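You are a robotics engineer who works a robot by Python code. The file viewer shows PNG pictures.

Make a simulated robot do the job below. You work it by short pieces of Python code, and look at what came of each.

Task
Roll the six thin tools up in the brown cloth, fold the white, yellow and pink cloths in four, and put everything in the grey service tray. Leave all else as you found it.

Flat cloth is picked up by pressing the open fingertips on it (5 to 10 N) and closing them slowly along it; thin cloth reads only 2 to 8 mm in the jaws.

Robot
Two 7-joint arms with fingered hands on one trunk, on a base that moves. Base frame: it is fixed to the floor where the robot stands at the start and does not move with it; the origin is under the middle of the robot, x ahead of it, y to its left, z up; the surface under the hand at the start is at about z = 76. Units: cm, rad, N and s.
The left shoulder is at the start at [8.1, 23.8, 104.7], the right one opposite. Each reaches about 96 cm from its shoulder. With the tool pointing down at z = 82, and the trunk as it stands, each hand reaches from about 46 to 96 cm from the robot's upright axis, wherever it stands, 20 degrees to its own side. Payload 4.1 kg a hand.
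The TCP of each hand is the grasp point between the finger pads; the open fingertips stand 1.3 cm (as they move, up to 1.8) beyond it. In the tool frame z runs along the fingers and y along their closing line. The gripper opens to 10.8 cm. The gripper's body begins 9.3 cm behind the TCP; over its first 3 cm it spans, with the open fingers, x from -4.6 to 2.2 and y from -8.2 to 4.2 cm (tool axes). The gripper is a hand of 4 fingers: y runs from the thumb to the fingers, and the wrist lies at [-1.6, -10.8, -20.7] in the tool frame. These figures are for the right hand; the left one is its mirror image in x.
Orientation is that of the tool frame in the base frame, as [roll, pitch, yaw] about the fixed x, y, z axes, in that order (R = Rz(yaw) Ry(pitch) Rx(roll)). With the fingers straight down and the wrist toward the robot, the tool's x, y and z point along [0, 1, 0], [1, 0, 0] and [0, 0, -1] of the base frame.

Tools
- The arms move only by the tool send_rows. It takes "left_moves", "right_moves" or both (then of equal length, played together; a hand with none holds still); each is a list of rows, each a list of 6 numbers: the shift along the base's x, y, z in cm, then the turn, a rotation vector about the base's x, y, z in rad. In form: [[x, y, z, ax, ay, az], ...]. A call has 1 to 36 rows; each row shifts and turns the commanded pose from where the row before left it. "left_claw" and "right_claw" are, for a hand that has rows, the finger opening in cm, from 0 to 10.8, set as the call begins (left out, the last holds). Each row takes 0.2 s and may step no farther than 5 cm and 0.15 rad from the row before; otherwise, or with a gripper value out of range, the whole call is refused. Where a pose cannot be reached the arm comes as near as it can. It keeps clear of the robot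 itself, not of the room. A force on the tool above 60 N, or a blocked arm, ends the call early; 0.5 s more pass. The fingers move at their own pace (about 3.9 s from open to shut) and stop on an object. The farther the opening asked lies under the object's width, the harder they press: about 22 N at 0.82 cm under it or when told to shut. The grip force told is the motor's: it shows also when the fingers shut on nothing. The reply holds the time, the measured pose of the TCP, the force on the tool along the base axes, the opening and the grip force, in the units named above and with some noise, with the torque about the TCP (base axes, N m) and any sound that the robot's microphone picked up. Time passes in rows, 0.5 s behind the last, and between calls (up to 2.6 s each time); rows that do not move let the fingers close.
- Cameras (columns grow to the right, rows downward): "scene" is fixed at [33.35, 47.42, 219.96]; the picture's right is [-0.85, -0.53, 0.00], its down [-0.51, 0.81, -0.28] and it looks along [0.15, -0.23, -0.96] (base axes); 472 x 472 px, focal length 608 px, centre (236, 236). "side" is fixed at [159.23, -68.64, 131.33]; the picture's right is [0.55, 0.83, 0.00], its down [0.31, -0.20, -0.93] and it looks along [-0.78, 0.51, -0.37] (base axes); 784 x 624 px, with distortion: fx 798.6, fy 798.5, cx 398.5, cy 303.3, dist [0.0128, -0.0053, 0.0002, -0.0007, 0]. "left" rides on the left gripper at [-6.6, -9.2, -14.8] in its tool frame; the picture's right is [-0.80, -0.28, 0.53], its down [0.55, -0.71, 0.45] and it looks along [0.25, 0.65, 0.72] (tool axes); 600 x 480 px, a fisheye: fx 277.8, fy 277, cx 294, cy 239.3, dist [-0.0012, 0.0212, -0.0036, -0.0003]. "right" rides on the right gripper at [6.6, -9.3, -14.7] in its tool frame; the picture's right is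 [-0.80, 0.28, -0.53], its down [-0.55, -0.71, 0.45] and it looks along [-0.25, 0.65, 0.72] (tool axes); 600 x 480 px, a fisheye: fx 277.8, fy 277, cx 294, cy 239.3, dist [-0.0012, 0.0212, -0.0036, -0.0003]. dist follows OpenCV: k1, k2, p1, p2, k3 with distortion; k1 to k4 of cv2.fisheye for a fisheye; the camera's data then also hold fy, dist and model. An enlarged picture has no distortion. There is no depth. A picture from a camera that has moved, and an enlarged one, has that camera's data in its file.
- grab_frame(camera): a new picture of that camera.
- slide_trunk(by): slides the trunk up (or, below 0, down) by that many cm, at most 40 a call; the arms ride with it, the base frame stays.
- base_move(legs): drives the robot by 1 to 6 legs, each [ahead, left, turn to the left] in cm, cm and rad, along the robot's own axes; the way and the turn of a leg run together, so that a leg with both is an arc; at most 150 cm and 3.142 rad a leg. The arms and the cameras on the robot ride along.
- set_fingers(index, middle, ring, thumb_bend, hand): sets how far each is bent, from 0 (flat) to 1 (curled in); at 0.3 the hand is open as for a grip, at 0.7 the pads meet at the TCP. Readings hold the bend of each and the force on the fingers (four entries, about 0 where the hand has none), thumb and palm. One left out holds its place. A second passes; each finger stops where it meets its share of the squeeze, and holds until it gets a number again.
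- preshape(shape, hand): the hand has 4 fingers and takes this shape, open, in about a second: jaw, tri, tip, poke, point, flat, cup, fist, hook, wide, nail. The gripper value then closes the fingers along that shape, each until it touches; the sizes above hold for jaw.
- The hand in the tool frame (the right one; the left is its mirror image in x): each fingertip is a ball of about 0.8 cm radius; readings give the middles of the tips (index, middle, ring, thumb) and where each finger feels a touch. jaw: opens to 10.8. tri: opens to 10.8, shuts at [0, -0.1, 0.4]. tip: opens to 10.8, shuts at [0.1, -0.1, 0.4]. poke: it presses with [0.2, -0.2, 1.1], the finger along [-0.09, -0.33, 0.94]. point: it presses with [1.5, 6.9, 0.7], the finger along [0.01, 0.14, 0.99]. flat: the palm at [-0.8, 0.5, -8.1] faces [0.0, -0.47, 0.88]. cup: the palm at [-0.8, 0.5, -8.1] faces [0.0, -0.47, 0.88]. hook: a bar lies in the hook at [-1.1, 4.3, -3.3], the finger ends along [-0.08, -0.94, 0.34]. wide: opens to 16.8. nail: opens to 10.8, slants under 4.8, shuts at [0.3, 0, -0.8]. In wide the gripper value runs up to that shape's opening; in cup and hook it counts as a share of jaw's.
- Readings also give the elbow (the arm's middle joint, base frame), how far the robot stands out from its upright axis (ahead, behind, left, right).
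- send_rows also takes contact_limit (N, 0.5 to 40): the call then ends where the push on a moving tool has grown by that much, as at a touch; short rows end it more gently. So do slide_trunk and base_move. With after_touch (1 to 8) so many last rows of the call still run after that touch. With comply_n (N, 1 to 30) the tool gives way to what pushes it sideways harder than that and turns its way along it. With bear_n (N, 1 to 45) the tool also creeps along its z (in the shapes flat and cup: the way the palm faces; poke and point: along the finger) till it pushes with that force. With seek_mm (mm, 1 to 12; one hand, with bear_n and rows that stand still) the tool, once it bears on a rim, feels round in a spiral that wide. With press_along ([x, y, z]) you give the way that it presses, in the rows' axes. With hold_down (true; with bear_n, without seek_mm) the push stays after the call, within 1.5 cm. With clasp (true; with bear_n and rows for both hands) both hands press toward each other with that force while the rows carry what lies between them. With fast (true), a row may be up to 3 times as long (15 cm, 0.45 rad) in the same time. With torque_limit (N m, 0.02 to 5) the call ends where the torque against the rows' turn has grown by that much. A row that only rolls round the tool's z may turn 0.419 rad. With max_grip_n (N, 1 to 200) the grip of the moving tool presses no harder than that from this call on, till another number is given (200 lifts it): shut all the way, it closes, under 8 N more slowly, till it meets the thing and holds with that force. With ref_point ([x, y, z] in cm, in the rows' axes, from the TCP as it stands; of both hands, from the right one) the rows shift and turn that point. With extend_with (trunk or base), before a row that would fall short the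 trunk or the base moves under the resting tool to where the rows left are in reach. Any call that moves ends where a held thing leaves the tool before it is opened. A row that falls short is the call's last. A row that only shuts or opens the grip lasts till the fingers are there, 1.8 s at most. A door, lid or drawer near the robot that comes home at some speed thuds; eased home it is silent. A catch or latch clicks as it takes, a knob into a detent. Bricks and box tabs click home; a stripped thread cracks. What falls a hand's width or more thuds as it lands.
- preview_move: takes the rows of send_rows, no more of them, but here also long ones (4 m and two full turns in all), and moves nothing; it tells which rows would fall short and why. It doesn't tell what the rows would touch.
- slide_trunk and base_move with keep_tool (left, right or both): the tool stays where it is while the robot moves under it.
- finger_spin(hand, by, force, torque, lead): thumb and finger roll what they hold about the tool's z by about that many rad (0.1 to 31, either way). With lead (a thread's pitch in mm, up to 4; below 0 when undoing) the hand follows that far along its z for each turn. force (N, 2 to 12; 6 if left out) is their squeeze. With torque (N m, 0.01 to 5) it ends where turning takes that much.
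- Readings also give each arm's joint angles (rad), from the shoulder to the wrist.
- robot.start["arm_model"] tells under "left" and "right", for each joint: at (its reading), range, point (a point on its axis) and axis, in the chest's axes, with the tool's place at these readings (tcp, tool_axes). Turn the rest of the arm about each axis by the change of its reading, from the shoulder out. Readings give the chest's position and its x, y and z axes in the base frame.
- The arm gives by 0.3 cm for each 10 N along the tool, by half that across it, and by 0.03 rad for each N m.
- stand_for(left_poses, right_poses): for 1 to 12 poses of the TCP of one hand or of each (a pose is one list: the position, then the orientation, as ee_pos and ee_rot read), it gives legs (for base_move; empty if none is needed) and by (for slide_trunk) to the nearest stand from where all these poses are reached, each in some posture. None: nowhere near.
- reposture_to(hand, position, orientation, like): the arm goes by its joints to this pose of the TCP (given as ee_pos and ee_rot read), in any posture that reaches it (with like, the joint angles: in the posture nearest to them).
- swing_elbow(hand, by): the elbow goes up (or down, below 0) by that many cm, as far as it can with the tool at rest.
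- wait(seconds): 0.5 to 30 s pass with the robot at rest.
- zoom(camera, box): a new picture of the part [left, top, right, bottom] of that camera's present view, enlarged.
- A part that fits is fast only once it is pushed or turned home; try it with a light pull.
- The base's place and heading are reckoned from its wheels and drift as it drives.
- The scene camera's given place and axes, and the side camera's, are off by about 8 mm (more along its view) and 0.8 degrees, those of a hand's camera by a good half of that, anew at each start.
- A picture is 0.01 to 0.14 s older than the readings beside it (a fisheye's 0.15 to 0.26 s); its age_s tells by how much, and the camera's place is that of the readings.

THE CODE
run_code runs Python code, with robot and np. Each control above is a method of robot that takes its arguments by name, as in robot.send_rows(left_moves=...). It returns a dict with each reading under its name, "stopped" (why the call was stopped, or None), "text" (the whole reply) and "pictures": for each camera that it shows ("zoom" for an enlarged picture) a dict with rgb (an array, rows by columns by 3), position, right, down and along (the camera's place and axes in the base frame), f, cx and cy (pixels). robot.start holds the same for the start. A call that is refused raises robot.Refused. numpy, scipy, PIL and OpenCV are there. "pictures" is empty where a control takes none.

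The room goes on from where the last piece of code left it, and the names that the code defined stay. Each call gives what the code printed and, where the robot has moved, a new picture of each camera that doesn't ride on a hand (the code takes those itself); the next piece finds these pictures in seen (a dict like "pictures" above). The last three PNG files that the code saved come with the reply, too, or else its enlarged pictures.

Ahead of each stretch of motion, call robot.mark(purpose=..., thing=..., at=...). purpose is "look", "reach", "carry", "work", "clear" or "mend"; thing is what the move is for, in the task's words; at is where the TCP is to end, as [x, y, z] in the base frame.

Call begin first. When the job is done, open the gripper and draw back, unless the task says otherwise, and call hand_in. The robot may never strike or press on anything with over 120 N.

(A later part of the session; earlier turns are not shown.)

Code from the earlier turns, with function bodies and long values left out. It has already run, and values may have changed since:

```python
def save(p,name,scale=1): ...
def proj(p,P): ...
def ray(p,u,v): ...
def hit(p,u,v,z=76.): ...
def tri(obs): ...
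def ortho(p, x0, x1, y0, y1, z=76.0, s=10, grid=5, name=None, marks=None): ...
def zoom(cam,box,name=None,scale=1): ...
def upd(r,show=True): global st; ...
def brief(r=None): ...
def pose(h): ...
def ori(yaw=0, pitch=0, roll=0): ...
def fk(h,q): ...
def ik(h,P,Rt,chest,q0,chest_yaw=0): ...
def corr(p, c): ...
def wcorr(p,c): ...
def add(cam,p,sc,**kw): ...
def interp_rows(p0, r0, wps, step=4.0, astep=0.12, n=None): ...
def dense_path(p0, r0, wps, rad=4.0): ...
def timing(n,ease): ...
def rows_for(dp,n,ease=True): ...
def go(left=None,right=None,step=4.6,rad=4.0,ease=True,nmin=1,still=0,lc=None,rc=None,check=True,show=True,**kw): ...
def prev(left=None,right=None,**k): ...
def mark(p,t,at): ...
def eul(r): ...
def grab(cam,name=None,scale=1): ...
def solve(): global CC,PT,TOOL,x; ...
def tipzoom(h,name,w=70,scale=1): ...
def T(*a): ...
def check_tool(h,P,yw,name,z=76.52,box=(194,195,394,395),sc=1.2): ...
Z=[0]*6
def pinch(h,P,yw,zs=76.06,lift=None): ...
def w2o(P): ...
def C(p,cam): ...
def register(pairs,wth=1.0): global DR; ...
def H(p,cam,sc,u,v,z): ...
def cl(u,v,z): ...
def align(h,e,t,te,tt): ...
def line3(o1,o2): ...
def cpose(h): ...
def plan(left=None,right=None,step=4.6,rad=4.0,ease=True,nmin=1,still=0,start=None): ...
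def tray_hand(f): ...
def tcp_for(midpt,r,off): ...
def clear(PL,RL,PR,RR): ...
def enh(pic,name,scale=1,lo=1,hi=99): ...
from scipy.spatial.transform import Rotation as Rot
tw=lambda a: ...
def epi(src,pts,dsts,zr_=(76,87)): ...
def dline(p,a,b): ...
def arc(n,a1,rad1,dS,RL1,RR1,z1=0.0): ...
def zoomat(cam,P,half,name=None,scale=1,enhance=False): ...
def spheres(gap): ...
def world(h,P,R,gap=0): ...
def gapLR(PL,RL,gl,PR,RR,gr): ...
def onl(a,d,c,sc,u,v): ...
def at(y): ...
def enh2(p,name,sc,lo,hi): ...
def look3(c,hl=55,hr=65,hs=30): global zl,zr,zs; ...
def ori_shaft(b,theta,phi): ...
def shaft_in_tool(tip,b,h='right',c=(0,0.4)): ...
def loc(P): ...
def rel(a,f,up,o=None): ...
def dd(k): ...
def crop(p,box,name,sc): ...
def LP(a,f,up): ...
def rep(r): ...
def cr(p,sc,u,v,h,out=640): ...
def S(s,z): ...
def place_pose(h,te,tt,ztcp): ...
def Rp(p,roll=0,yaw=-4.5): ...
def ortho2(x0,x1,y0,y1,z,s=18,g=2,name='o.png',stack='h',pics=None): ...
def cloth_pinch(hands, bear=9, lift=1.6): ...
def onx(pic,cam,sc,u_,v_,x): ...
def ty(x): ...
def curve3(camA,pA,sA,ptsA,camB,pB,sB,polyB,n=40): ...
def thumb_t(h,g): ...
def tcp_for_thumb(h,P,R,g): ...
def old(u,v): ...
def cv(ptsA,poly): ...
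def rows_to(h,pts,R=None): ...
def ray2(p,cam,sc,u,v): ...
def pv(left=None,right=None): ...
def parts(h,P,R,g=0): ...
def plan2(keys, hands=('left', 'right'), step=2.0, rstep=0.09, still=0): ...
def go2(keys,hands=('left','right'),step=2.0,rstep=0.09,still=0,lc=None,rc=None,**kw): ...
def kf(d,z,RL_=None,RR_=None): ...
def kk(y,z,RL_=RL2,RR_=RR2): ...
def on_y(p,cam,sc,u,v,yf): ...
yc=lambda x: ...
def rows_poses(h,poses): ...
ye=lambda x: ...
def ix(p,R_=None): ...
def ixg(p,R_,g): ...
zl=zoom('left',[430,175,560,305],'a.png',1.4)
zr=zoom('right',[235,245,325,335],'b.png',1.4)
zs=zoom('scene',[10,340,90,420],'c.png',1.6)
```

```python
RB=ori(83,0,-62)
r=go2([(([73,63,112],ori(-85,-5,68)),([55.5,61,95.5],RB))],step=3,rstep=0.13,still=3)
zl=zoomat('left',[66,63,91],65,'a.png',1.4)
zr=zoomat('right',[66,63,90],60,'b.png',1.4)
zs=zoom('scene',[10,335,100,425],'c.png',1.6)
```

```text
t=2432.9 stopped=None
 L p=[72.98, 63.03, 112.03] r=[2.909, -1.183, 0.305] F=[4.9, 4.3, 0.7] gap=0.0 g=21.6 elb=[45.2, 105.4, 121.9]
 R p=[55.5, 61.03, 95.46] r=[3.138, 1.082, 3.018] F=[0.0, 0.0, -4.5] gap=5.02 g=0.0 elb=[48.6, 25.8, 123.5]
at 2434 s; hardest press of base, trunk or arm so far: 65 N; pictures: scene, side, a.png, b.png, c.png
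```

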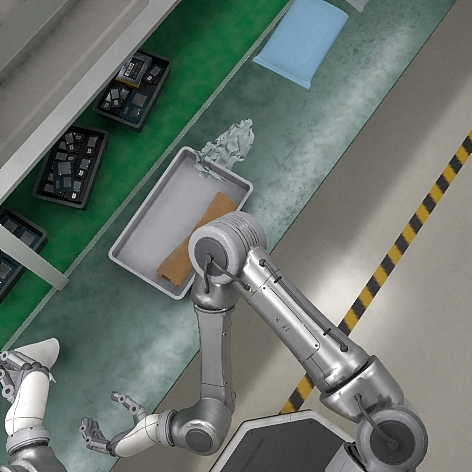

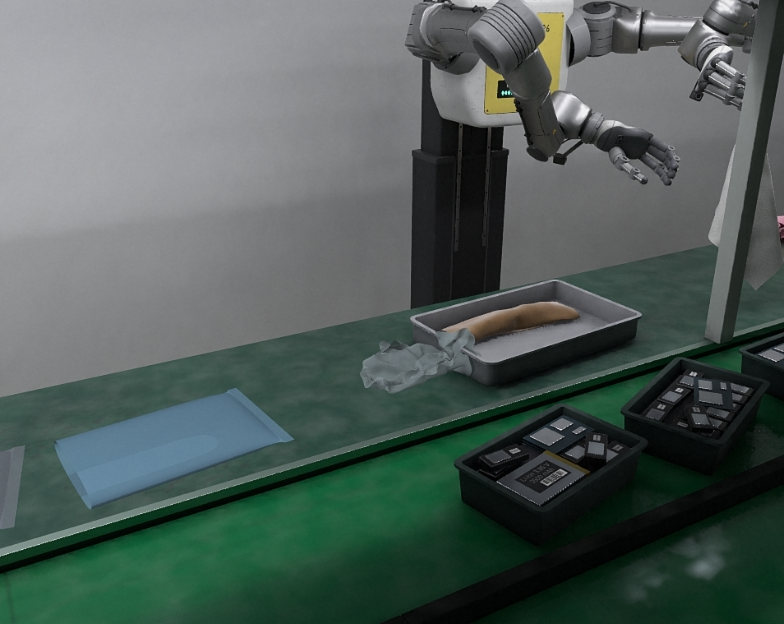

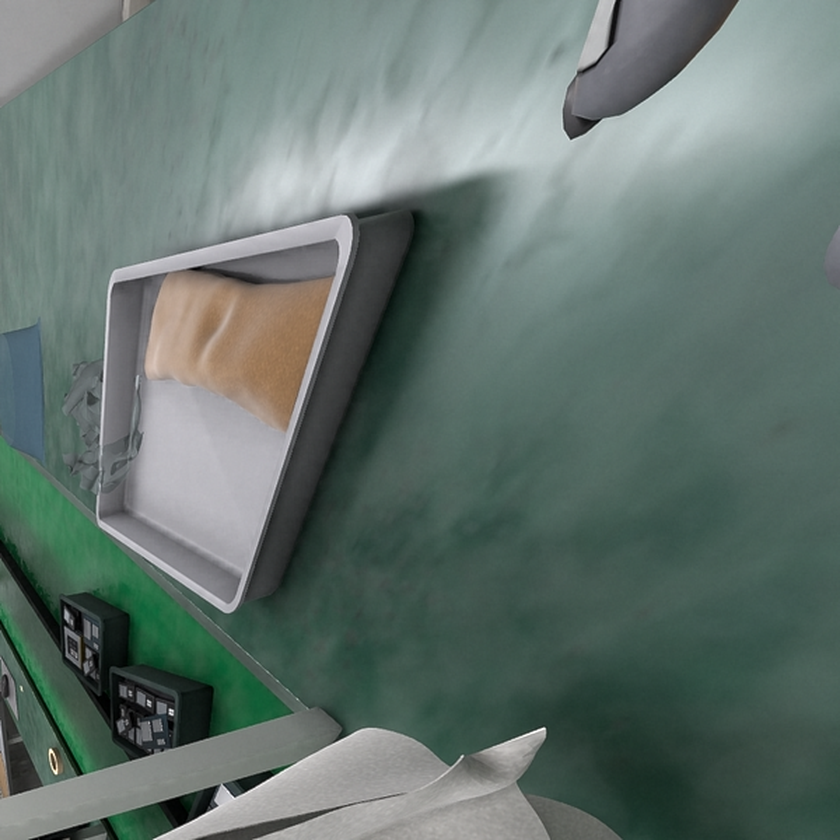

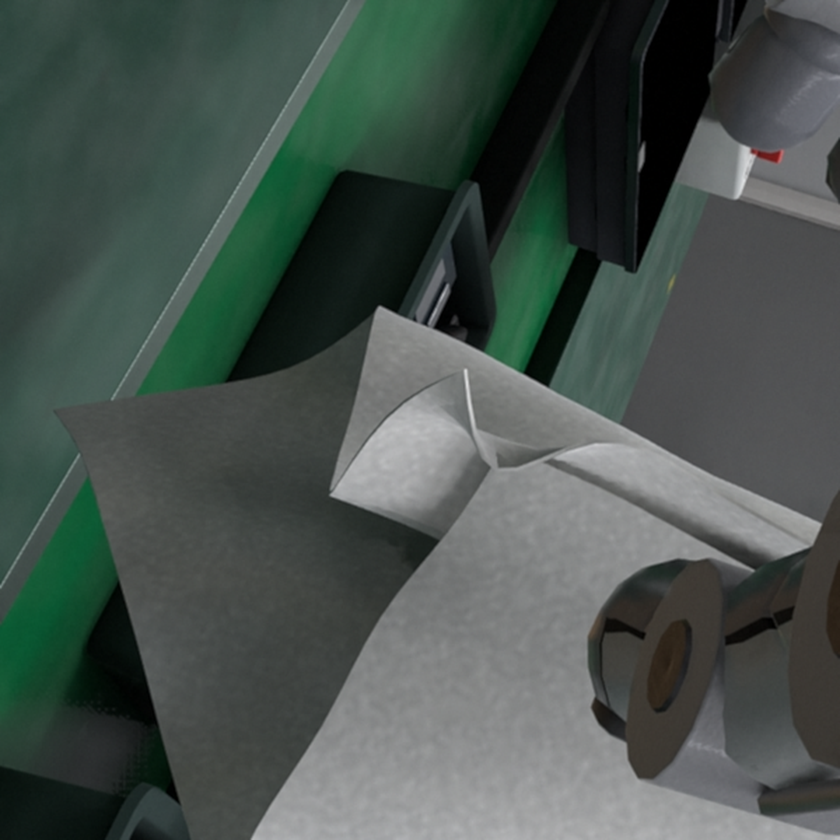

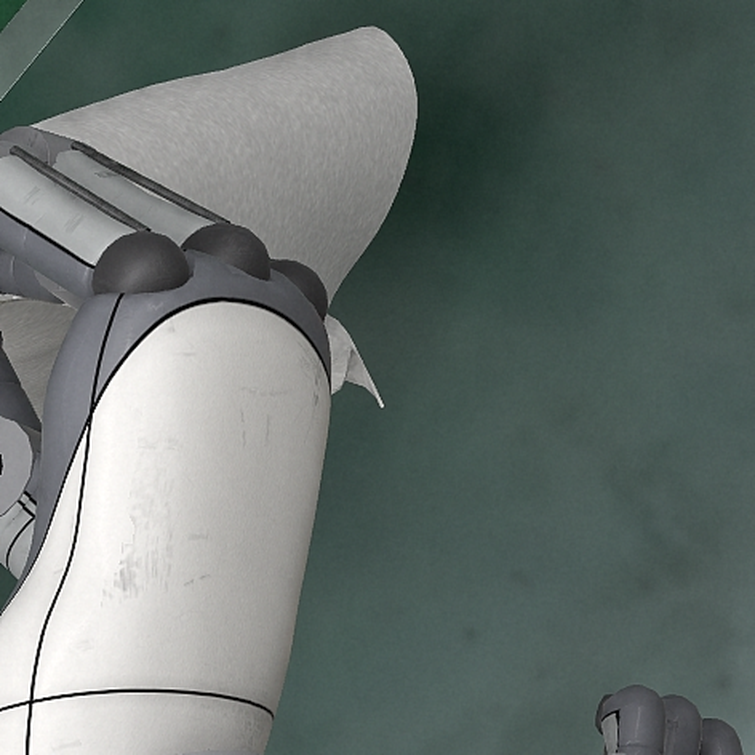

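```python
print('B',T(('left',zl,1.4,546,727),('right',zr,1.4,466,370)),T(('scene',zs,1.6,382,406),('right',zr,1.4,466,370)))
print('kink',T(('left',zl,1.4,464,756),('right',zr,1.4,495,467)))
print('low',T(('left',zl,1.4,515,783),('right',zr,1.4,331,494)),T(('scene',zs,1.6,335,318),('right',zr,1.4,331,494)))
```

```text
B (array([67.85, 63.25, 90.01]), array([0.72, 0.72])) (array([68.22, 63.46, 89.5 ]), array([0.52, 0.52]))
kink (array([69.57, 62.38, 90.8 ]), array([0.62, 0.62]))
low (array([72.57, 62.24, 86.91]), array([0.01, 0.01])) (array([71.35, 62.05, 87.25]), array([0.11, 0.11]))
at 2434 s; hardest press of base, trunk or arm so far: 65 N; pictures: none, as the robot has not moved
```

```python
r=go2([(([74,63,111.5],ori(-90,0,15)),([56.5,62.5,93.5],RB))],step=2,rstep=0.1,still=2)
robot.wait(seconds=1.0)
zl=zoomat('left',[65,63,91],65,'a.png',1.4)
zr=zoomat('right',[65,63,90],70,'b.png',1.4)
zs=zoom('scene',[10,335,100,425],'c.png',1.6)
```

```text
t=2439.6 stopped=None
 L p=[74.0, 62.98, 111.46] r=[3.14, -0.256, -0.001] F=[1.4, 1.0, 1.1] gap=0.0 g=22.4 elb=[49.3, 97.9, 122.1]
 R p=[56.55, 62.48, 93.5] r=[3.134, 1.082, 3.015] F=[-1.2, -0.4, -3.0] gap=5.02 g=0.1 elb=[49.0, 27.1, 121.7]
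at 2441 s; hardest press of base, trunk or arm so far: 65 N; pictures: scene, side, a.png, b.png, c.png
```

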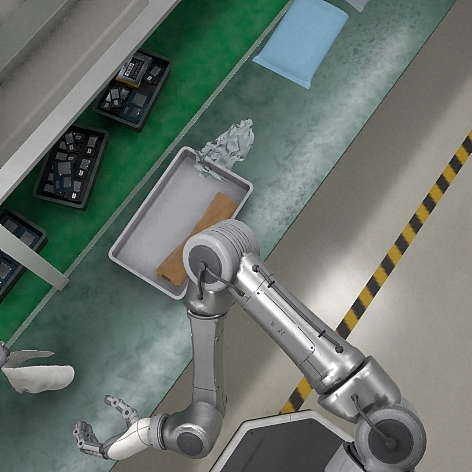

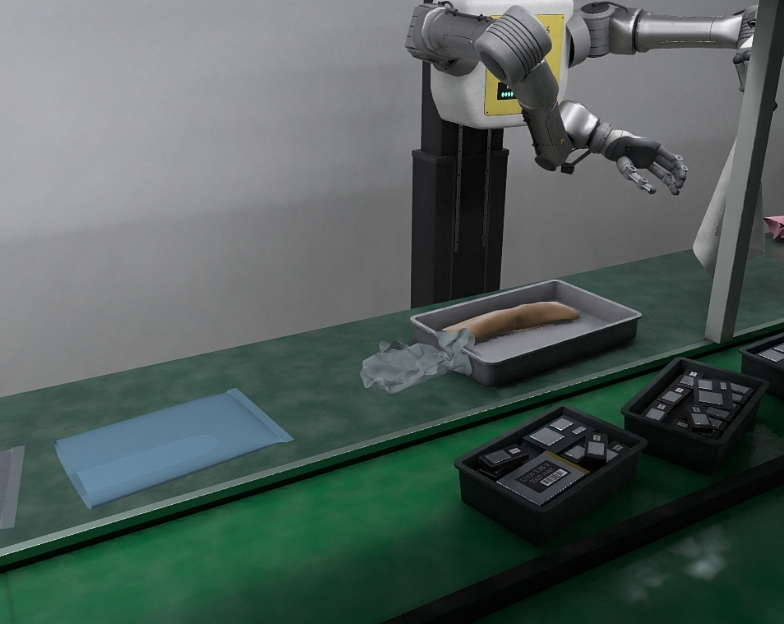

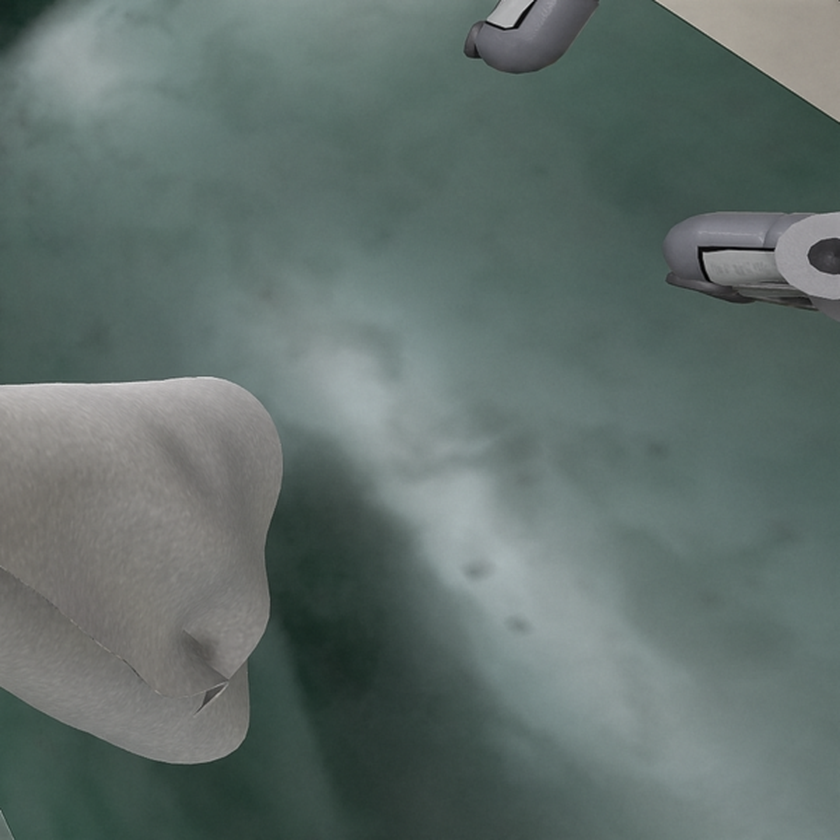

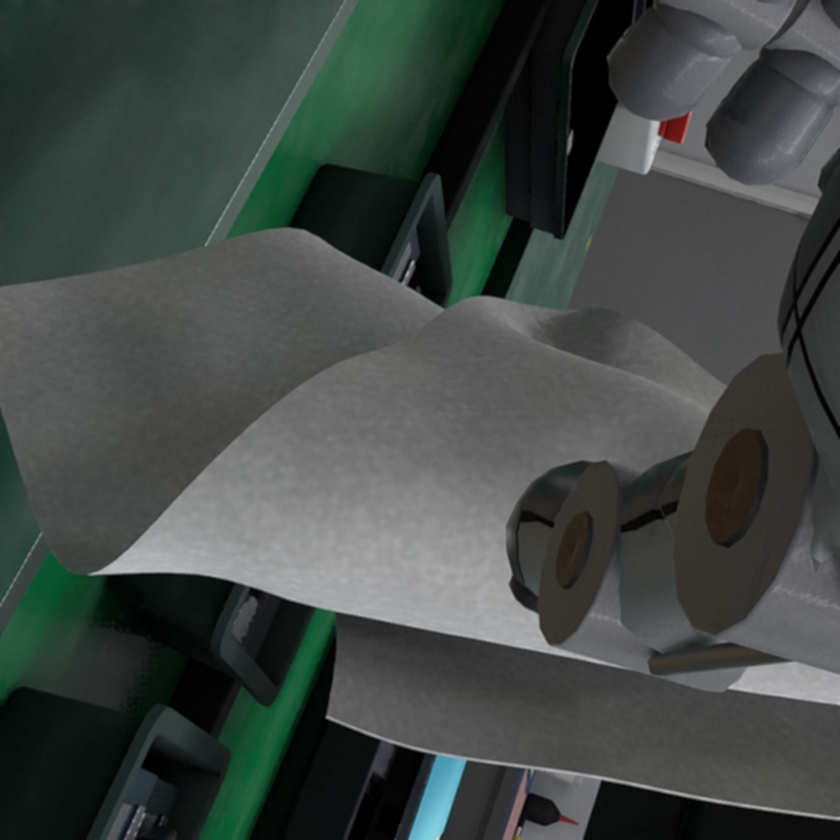

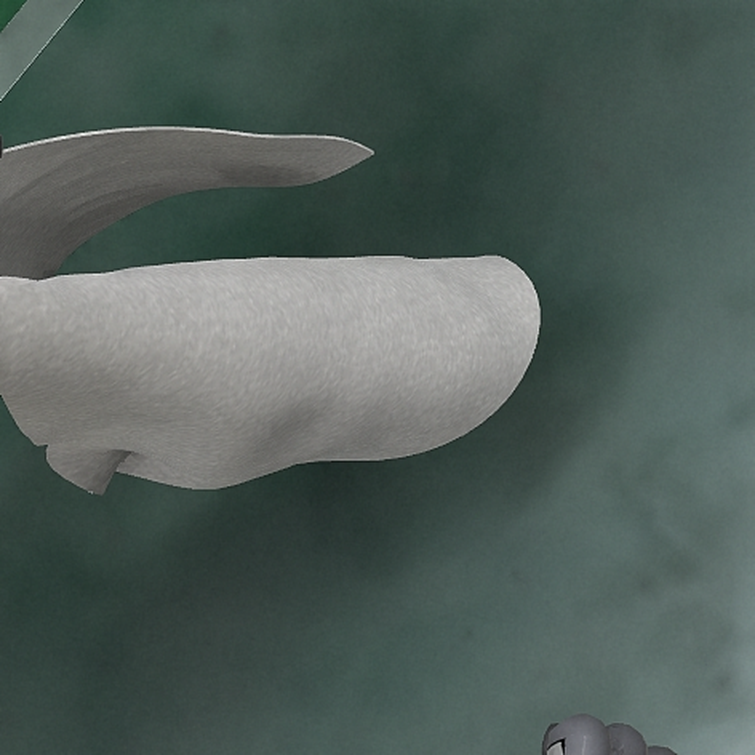

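```python
r=go2([(([73,63,111.5],ori(-88,-3,46)),)],hands=('left',),step=2,rstep=0.08,still=2)
robot.wait(seconds=1.0)
zl=zoomat('left',[68,63,91],90,'a.png',1.4)
zr=zoomat('right',[67,63,90],70,'b.png',1.4)
zs=zoom('scene',[0,335,90,425],'c.png',1.6)
```

```text
t=2444.3 stopped=None
 L p=[72.94, 62.99, 111.57] r=[3.066, -0.801, 0.082] F=[3.8, 2.7, 0.2] gap=0.0 g=22.2 elb=[45.8, 104.5, 121.5]
 R p=[56.55, 62.5, 93.51] r=[3.138, 1.082, 3.018] F=[-1.1, -0.5, -3.0] gap=5.02 g=0.1 elb=[49.0, 27.1, 121.7]
at 2446 s; hardest press of base, trunk or arm so far: 65 N; pictures: scene, side, a.png, b.png, c.png
```

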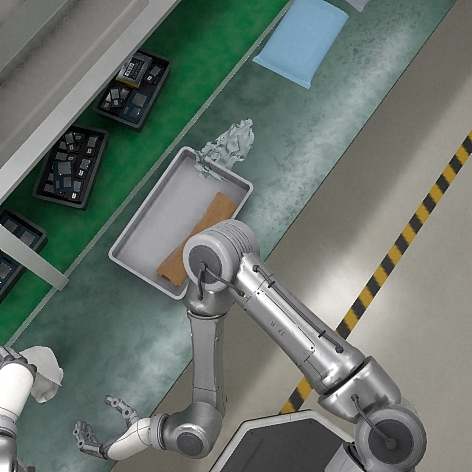

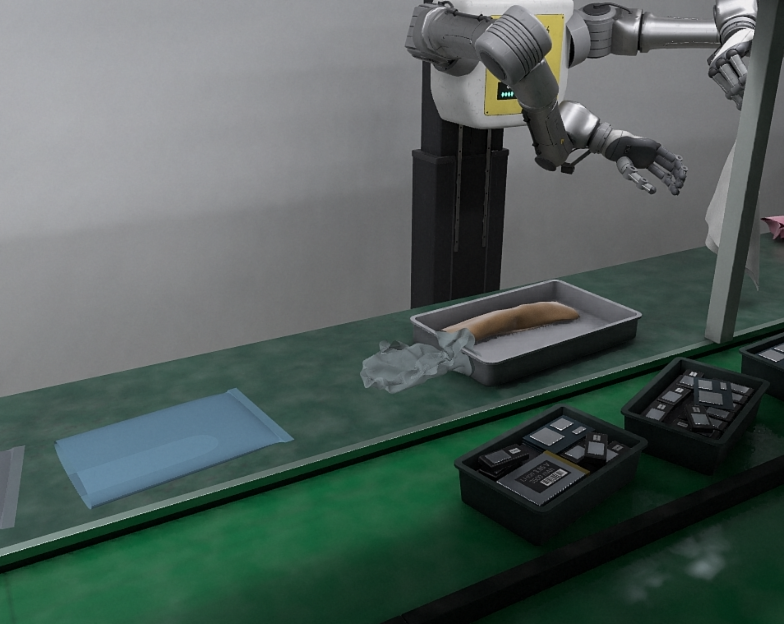

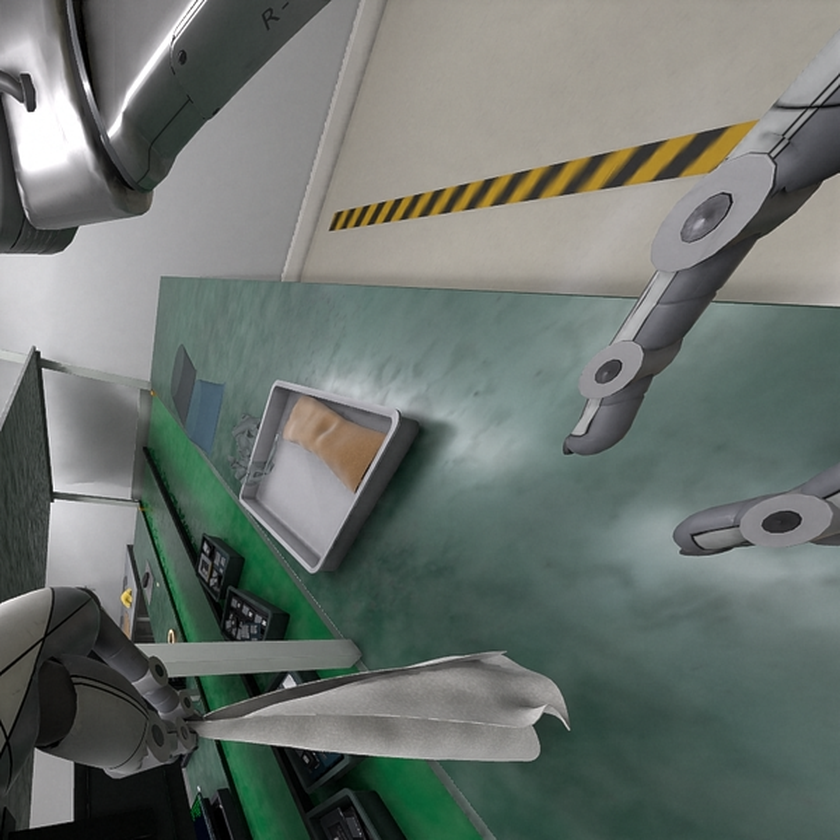

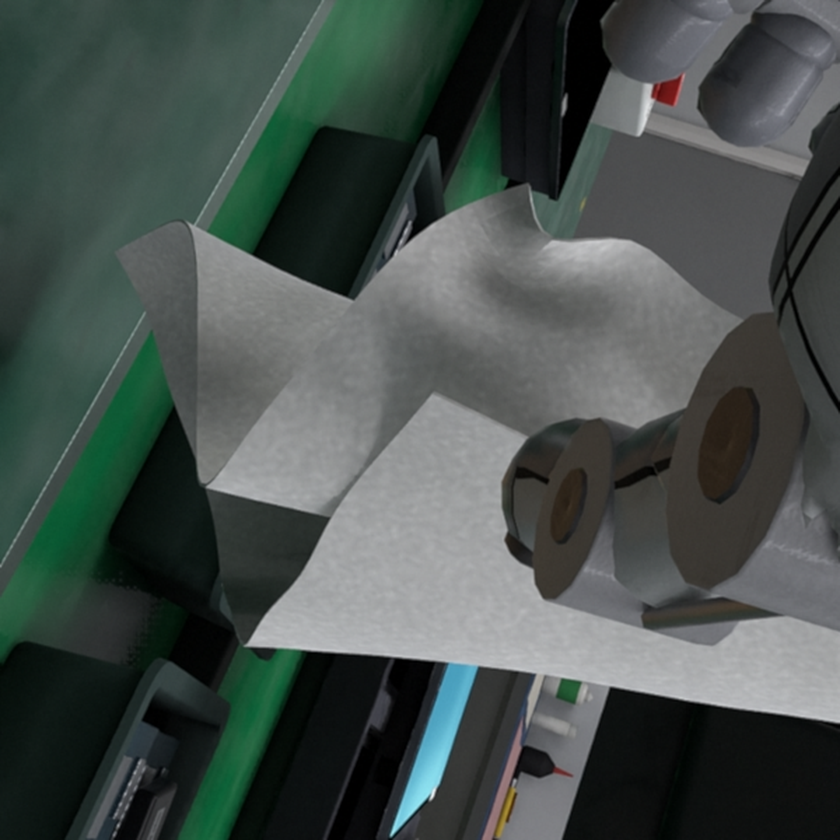

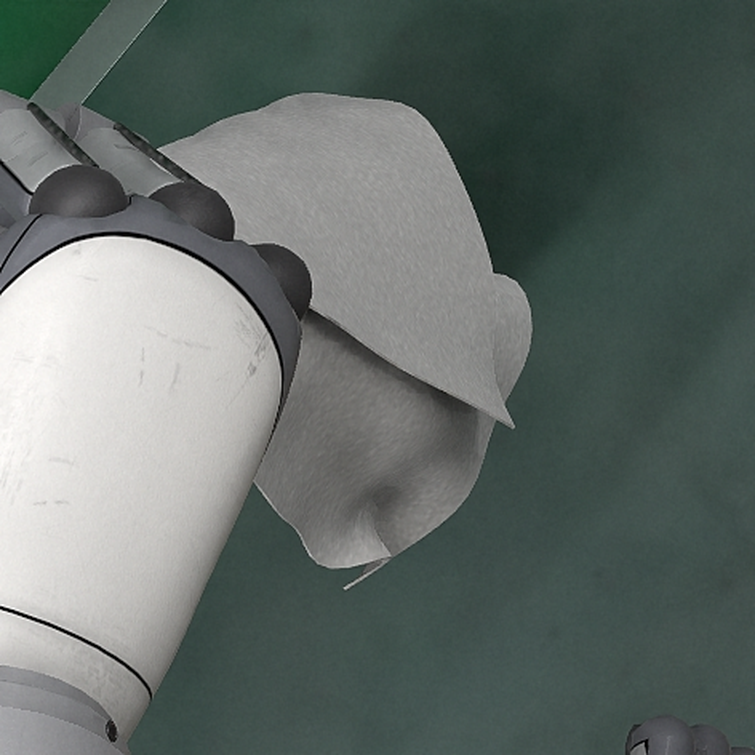

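```python
zl=zoom('left',[440,215,560,335],'a.png',1.4)
zr=zoomat('right',[67,66,90],50,'b.png',1.4)
zs=zoom('scene',[10,355,70,415],'c.png',1.6)
```

```text
at 2446 s; hardest press of base, trunk or arm so far: 65 N; pictures: a.png, b.png, c.png
```

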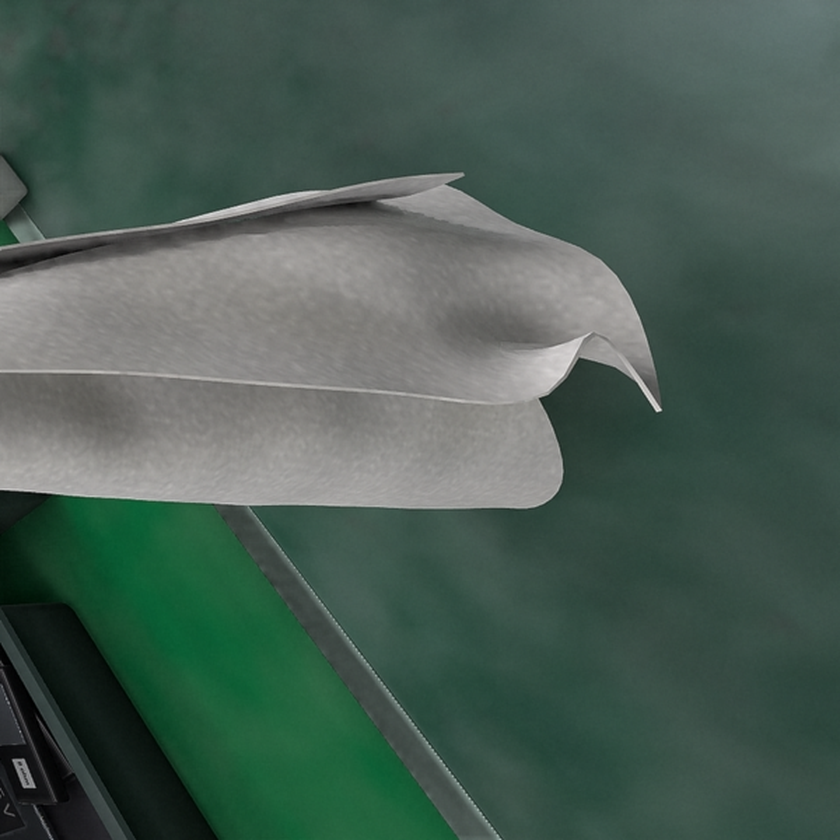

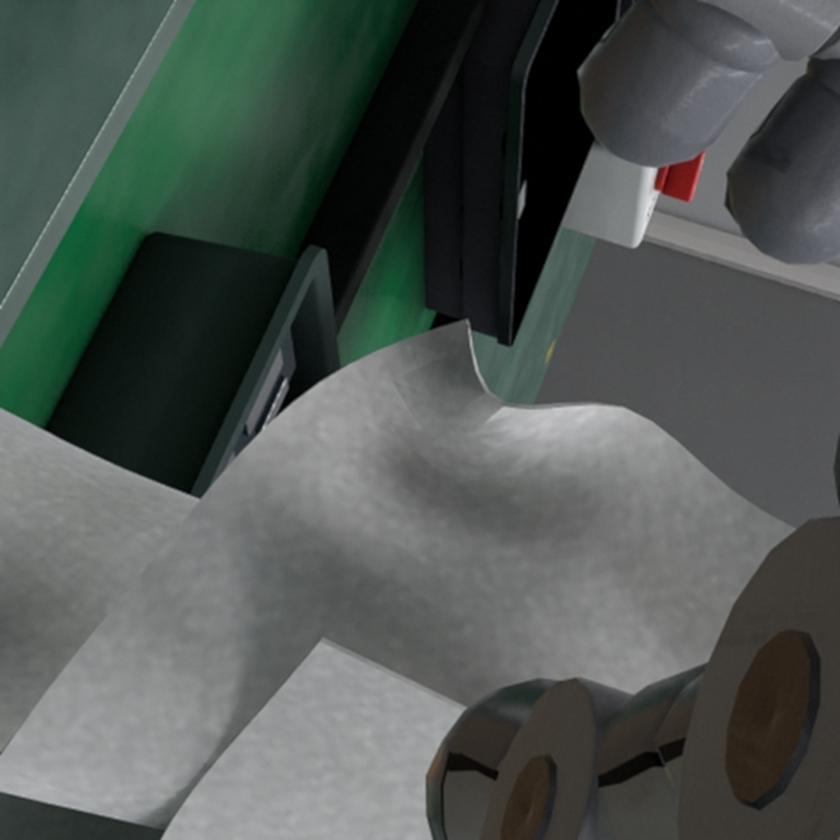

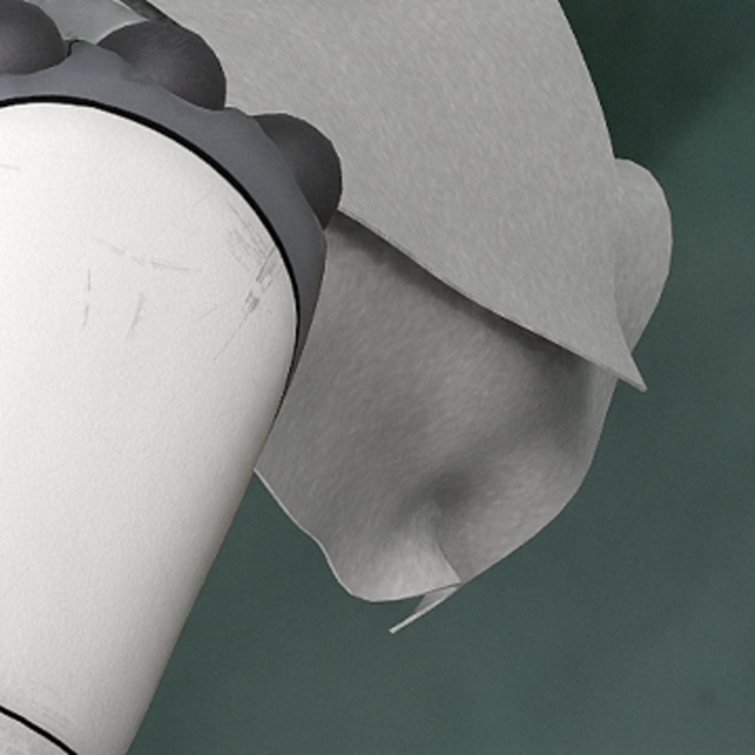

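```python
Bt=T(('left',zl,1.4,660,411),('right',zr,1.4,468,320),('scene',zs,1.6,390,632)); Bk=T(('left',zl,1.4,592,333),('right',zr,1.4,502,403),('scene',zs,1.6,462,582)); Be=T(('left',zl,1.4,520,402),('right',zr,1.4,625,407),('scene',zs,1.6,350,595))
At=T(('left',zl,1.4,463,175),('right',zr,1.4,325,638),('scene',zs,1.6,645,390))
print(Bt,Bk,Be,At,sep='\n')
c=curve3('scene',zs,1.6,[(520,545),(575,490),(600,425)],'right',zr,1.4,[(468,320),(380,348),(290,410),(200,497),(100,625),(0,750)],12)
PL,RL=cpose('left')
for dy,ry in [(55,65),(70,75),(75,83)]:
    Rz=Rot.from_euler('z',dy,degrees=True); PLn=np.array([73,66,111.5]); G=PLn+Rz.apply(np.array([67.3,64.6,90.3])-PL); Rr=ori(ry,0,-62); zt=Rr.apply([0,0,1])
    print(dy,np.round(G,1),np.round(PLn+Rz.apply(Bt[0]-PL),1),np.round(PLn+Rz.apply(At[0]-PL),1),gapLR(PLn,Rz*RL,0,G,Rr,5),pv([(PLn,Rz*RL)]*2,[(G-7*zt,Rr),(G,Rr)])[:150])
```

```text
(array([68.26, 67.99, 89.66]), array([0.09, 0.16, 0.12]))
(array([67.51, 66.59, 90.69]), array([0.1 , 0.13, 0.13]))
(array([68.48, 67.43, 92.32]), array([0.14, 0.08, 0.18]))
(array([67.12, 62.66, 89.68]), array([0.1 , 0.15, 0.11]))
(520, 545) (array([67.6, 66. , 88.3]), 0.01, (330, 381))
(575, 490) (array([67.5, 64.8, 87.7]), 0.01, (257, 441))
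(600, 425) (array([68. , 63.8, 87.2]), 0.03, (190, 508))
55 [68.4 62.3 90.2] [66.2 65.  89.6] [69.9 61.  89.6] (10.5, 15, 14) every row is in reach
70 [69.6 61.3 90.2] [66.7 63.3 89.6] [71.3 60.4 89.6] (10.8, 15, 14) every row is in reach
75 [70.  61.  90.2] [67.  62.8 89.6] [71.8 60.3 89.6] (10.6, 15, 14) every row is in reach
at 2446 s; hardest press of base, trunk or arm so far: 65 N; pictures: scene, side
```

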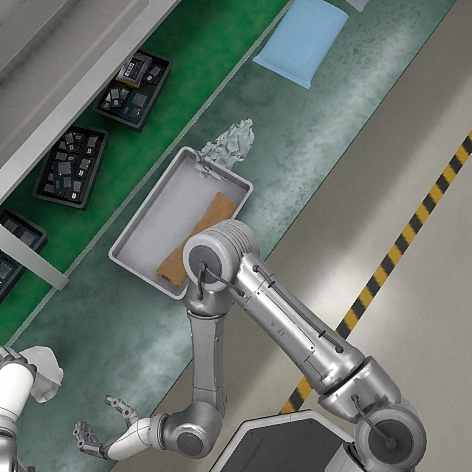

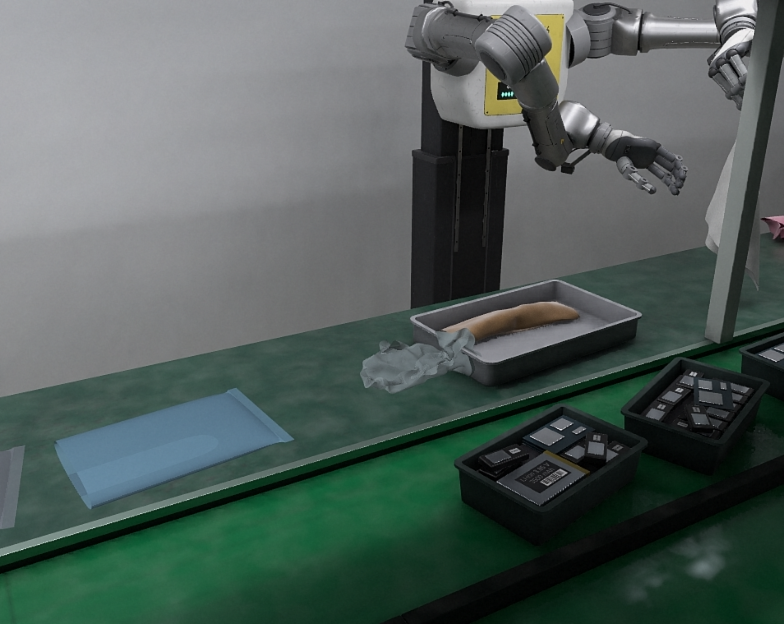

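```python
Rz=Rot.from_euler('z',72,degrees=True); PLn=np.array([72,66,111.5]); G=PLn+Rz.apply(np.array([67.65,66.1,90.0])-PL); RB=ori(68,0,-60); zt=RB.apply([0,0,1]); print(G)
mark('reach','white cloth',list(G))
r=go2([((PLn,Rz*RL),(G-6*zt,RB))],step=2,rstep=0.085,still=4)
zl=zoomat('left',G,60,'a.png',1.4)
zr=zoomat('right',G,60,'b.png',1.4)
zs=zoomat('scene',G,35,'c.png',1.6)
```

```text
[67.40751433 61.92995388 89.93      ]
PREVIEW: left hand would fall short: row 13, 14, 15, 16 (row 13: joint 5, 7 at its end (1 is at the shoulder); short by 0.2 cm and 0.087 rad; another posture of the arm reaches the last pose; with extend_with the robot looks for a place from which the rows are in reach)
left fingertips at the last pose, as now bent (base frame): [[72.5, 65.6, 110.6], [71.8, 67.0, 112.2], [72.5, 67.9, 113.4], [71.9, 66.1, 111.2]]
right fingertips at the last pose, as now bent (base frame): [[63.9, 66.9, 91.9], [64.6, 66.6, 93.5], [65.1, 66.4, 95.2], [61.8, 60.6, 93.0]]
Traceback (most recent call last):
  File "code581", line 3, in <module>
    r=go2([((PLn,Rz*RL),(G-6*zt,RB))],step=2,rstep=0.085,still=4)
  File "code544", line 19, in go2
    if 'fall short' in t: print('PREVIEW:',t); raise RuntimeError('out of reach')
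                                               ^^^^^^^^^^^^^^^^^^^^^^^^^^^^^^^^^^
RuntimeError: out of reach
at 2446 s; hardest press of base, trunk or arm so far: 65 N; pictures: scene, side
```

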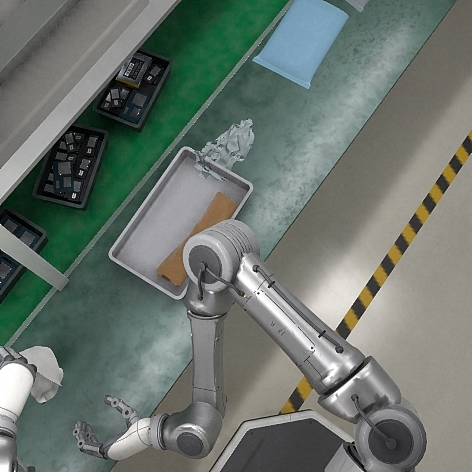

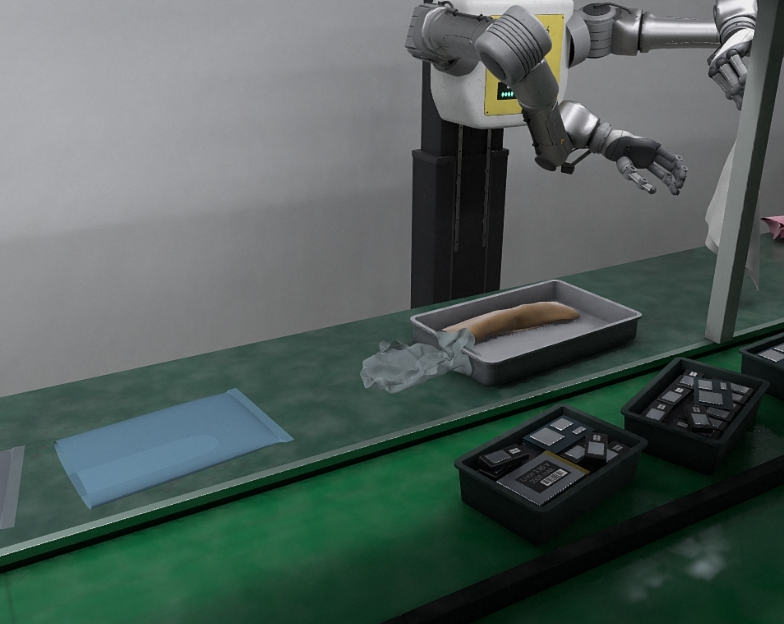

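```python
ok=False
for dy,ry in [(55,55),(50,52),(45,48)]:
    Rz=Rot.from_euler('z',dy,degrees=True); PLn=np.array([72,64,111.5]); G=PLn+Rz.apply(np.array([67.65,66.1,90.0])-PL); RB=ori(ry,0,-60); zt=RB.apply([0,0,1])
    a=plan2([((PLn,Rz*RL),(G-6*zt,RB)),((PLn,Rz*RL),(G,RB))],step=2,rstep=0.085); t=robot.preview_move(**a)['text']
    print(dy,np.round(G,1),t[:150])
    if 'fall short' not in t: ok=True; break
if ok:
    r=go2([((PLn,Rz*RL),(G-6*zt,RB))],step=2,rstep=0.085,still=4)
    zl=zoomat('left',G,60,'a.png',1.4)
    zr=zoomat('right',G,60,'b.png',1.4)
    zs=zoomat('scene',G,35,'c.png',1.6)
```

```text
55 [66.4 61.5 89.9] left hand would fall short: row 12, 13 (row 12: joint 5, 7 at its end (1 is at the shoulder); short by 0.1 cm and 0.07 rad; another posture of the arm
50 [66.2 61.9 89.9] every row is in reach
left fingertips at the last pose, as now bent (base frame): [[72.3, 63.5, 110.5], [72.2, 65.1, 112.1], [73.2, 65.6, 113.4], [71.
t=2449.5 stopped=None
 L p=[72.13, 64.17, 111.58] r=[3.081, -0.802, 0.909] F=[4.2, 0.9, -0.6] gap=0.0 g=21.6 elb=[49.9, 89.6, 109.5]
 R p=[62.08, 65.09, 92.92] r=[-3.127, 1.051, 2.492] F=[0.0, -0.8, -1.7] gap=5.02 g=0.1 elb=[50.0, 37.0, 117.9]
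at 2450 s; hardest press of base, trunk or arm so far: 65 N; pictures: scene, side, a.png, b.png, c.png
```

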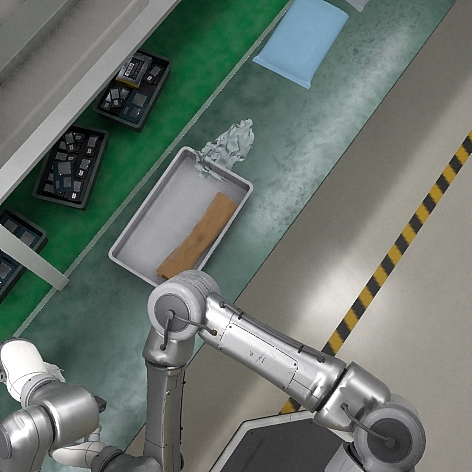

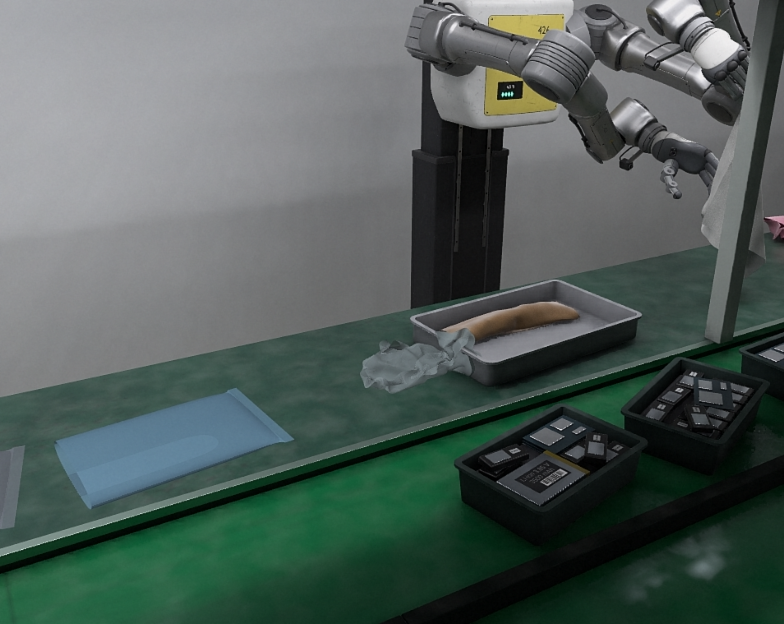

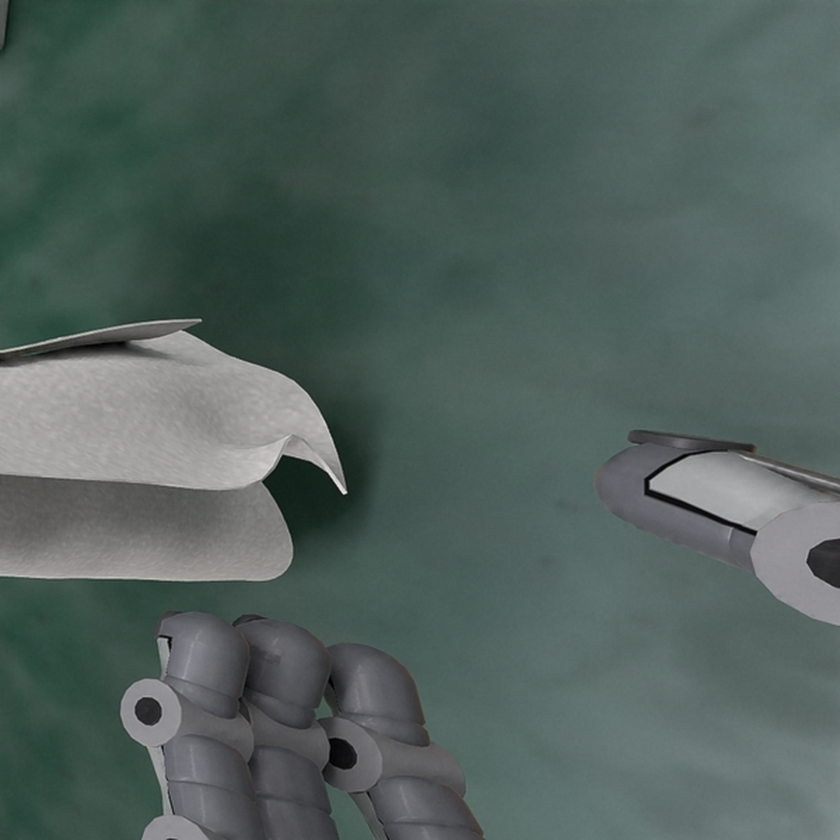

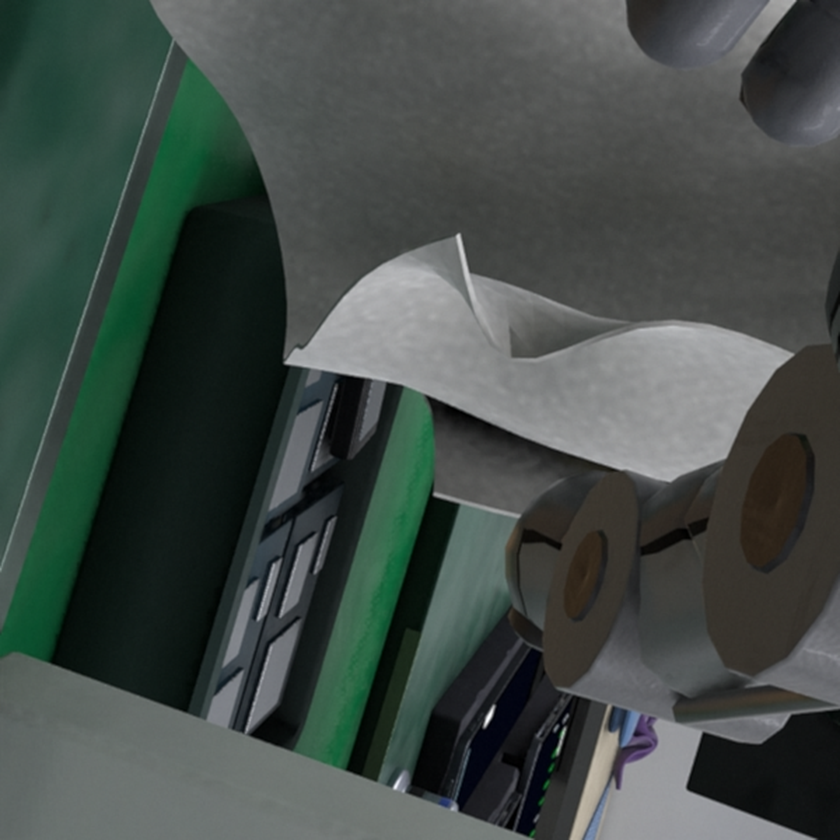

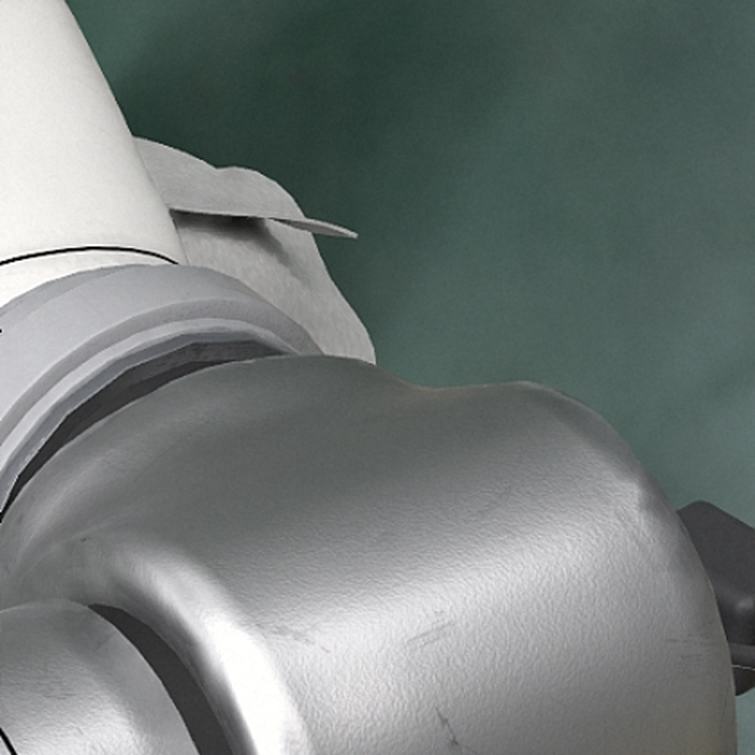

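```python
Bt=T(('left',zl,1.4,346,493),('right',zr,1.4,458,234)); Bk=T(('left',zl,1.4,289,436),('right',zr,1.4,510,357)); print(Bt,Bk,G)
pred=PLn+Rz.apply(np.array([68.26,67.99,89.66])-PL); G2=G+(Bt[0]-pred); print(G2)
r=go2([((G2,RB),)],hands=('right',),step=1.5,rc=3.5)
r=upd(robot.send_rows(right_moves=[Z],right_claw=0),True); print(r['right_fingertips'])
zl=zoomat('left',G2,50,'a.png',1.0)
dist=np.linalg.norm(G2-cpose('left')[0]); print('dist',dist)
RL1=ori(-90,0,-3); RR1=ori(85,0,0)
mark('work','white cloth',[72,57,104])
r=go2([(([72,61,108.5],ori(-68,-2,22)),([57,60,96.5],ori(70,0,-32))),(([72.2,57,104],RL1),([72.2-dist+1.2,57,104],RR1))],step=2.2,rstep=0.1,still=2)
z3=zoomat('side',[60,57,92],90,'b.png',1.2)
z1=grab('left','c.png',1.6)
```

```text
(array([65.41, 64.04, 89.68]), array([0.04, 0.04])) (array([66.06, 62.6 , 90.7 ]), array([0.07, 0.07])) [66.21725533 61.94669436 89.93      ]
[66.46572356 62.35784431 90.02      ]
t=2451.0 stopped=None
 L p=[72.13, 64.16, 111.58] r=[3.081, -0.802, 0.909] F=[4.1, 1.0, -0.8] gap=0.0 g=22.1 elb=[49.9, 89.6, 109.5]
 R p=[66.44, 62.38, 89.96] r=[3.134, 1.047, 2.472] F=[-0.8, -0.1, -3.3] gap=3.62 g=0.0 elb=[49.9, 34.4, 117.3]
t=2453.7 stopped=None
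 L p=[72.12, 64.15, 111.52] r=[3.081, -0.802, 0.909] F=[3.3, 0.6, -3.3] gap=0.0 g=21.4 elb=[49.9, 89.6, 109.5]
 R p=[66.48, 62.38, 90.04] r=[3.134, 1.047, 2.472] F=[0.0, 0.3, -0.9] gap=0.0 g=22.2 elb=[49.9, 34.4, 117.3]
[[0.96, 0.22, 0.42], [-1.07, 0.03, 0.57], [-2.68, -0.01, 0.04], [0.03, -0.61, 0.31]]
dist 22.303198518069298
t=2458.5 stopped=None
 L p=[72.24, 57.01, 104.07] r=[-3.138, 0.054, 0.005] F=[0.1, -1.3, 0.9] gap=0.0 g=22.1 elb=[50.2, 83.9, 108.9]
 R p=[51.1, 56.96, 103.98] r=[-3.136, 0.0, 3.054] F=[2.2, -1.1, -2.5] gap=0.0 g=22.3 elb=[39.4, 18.1, 140.9]
at 2459 s; hardest press of base, trunk or arm so far: 65 N; pictures: scene, side, a.png, b.png, c.png
```

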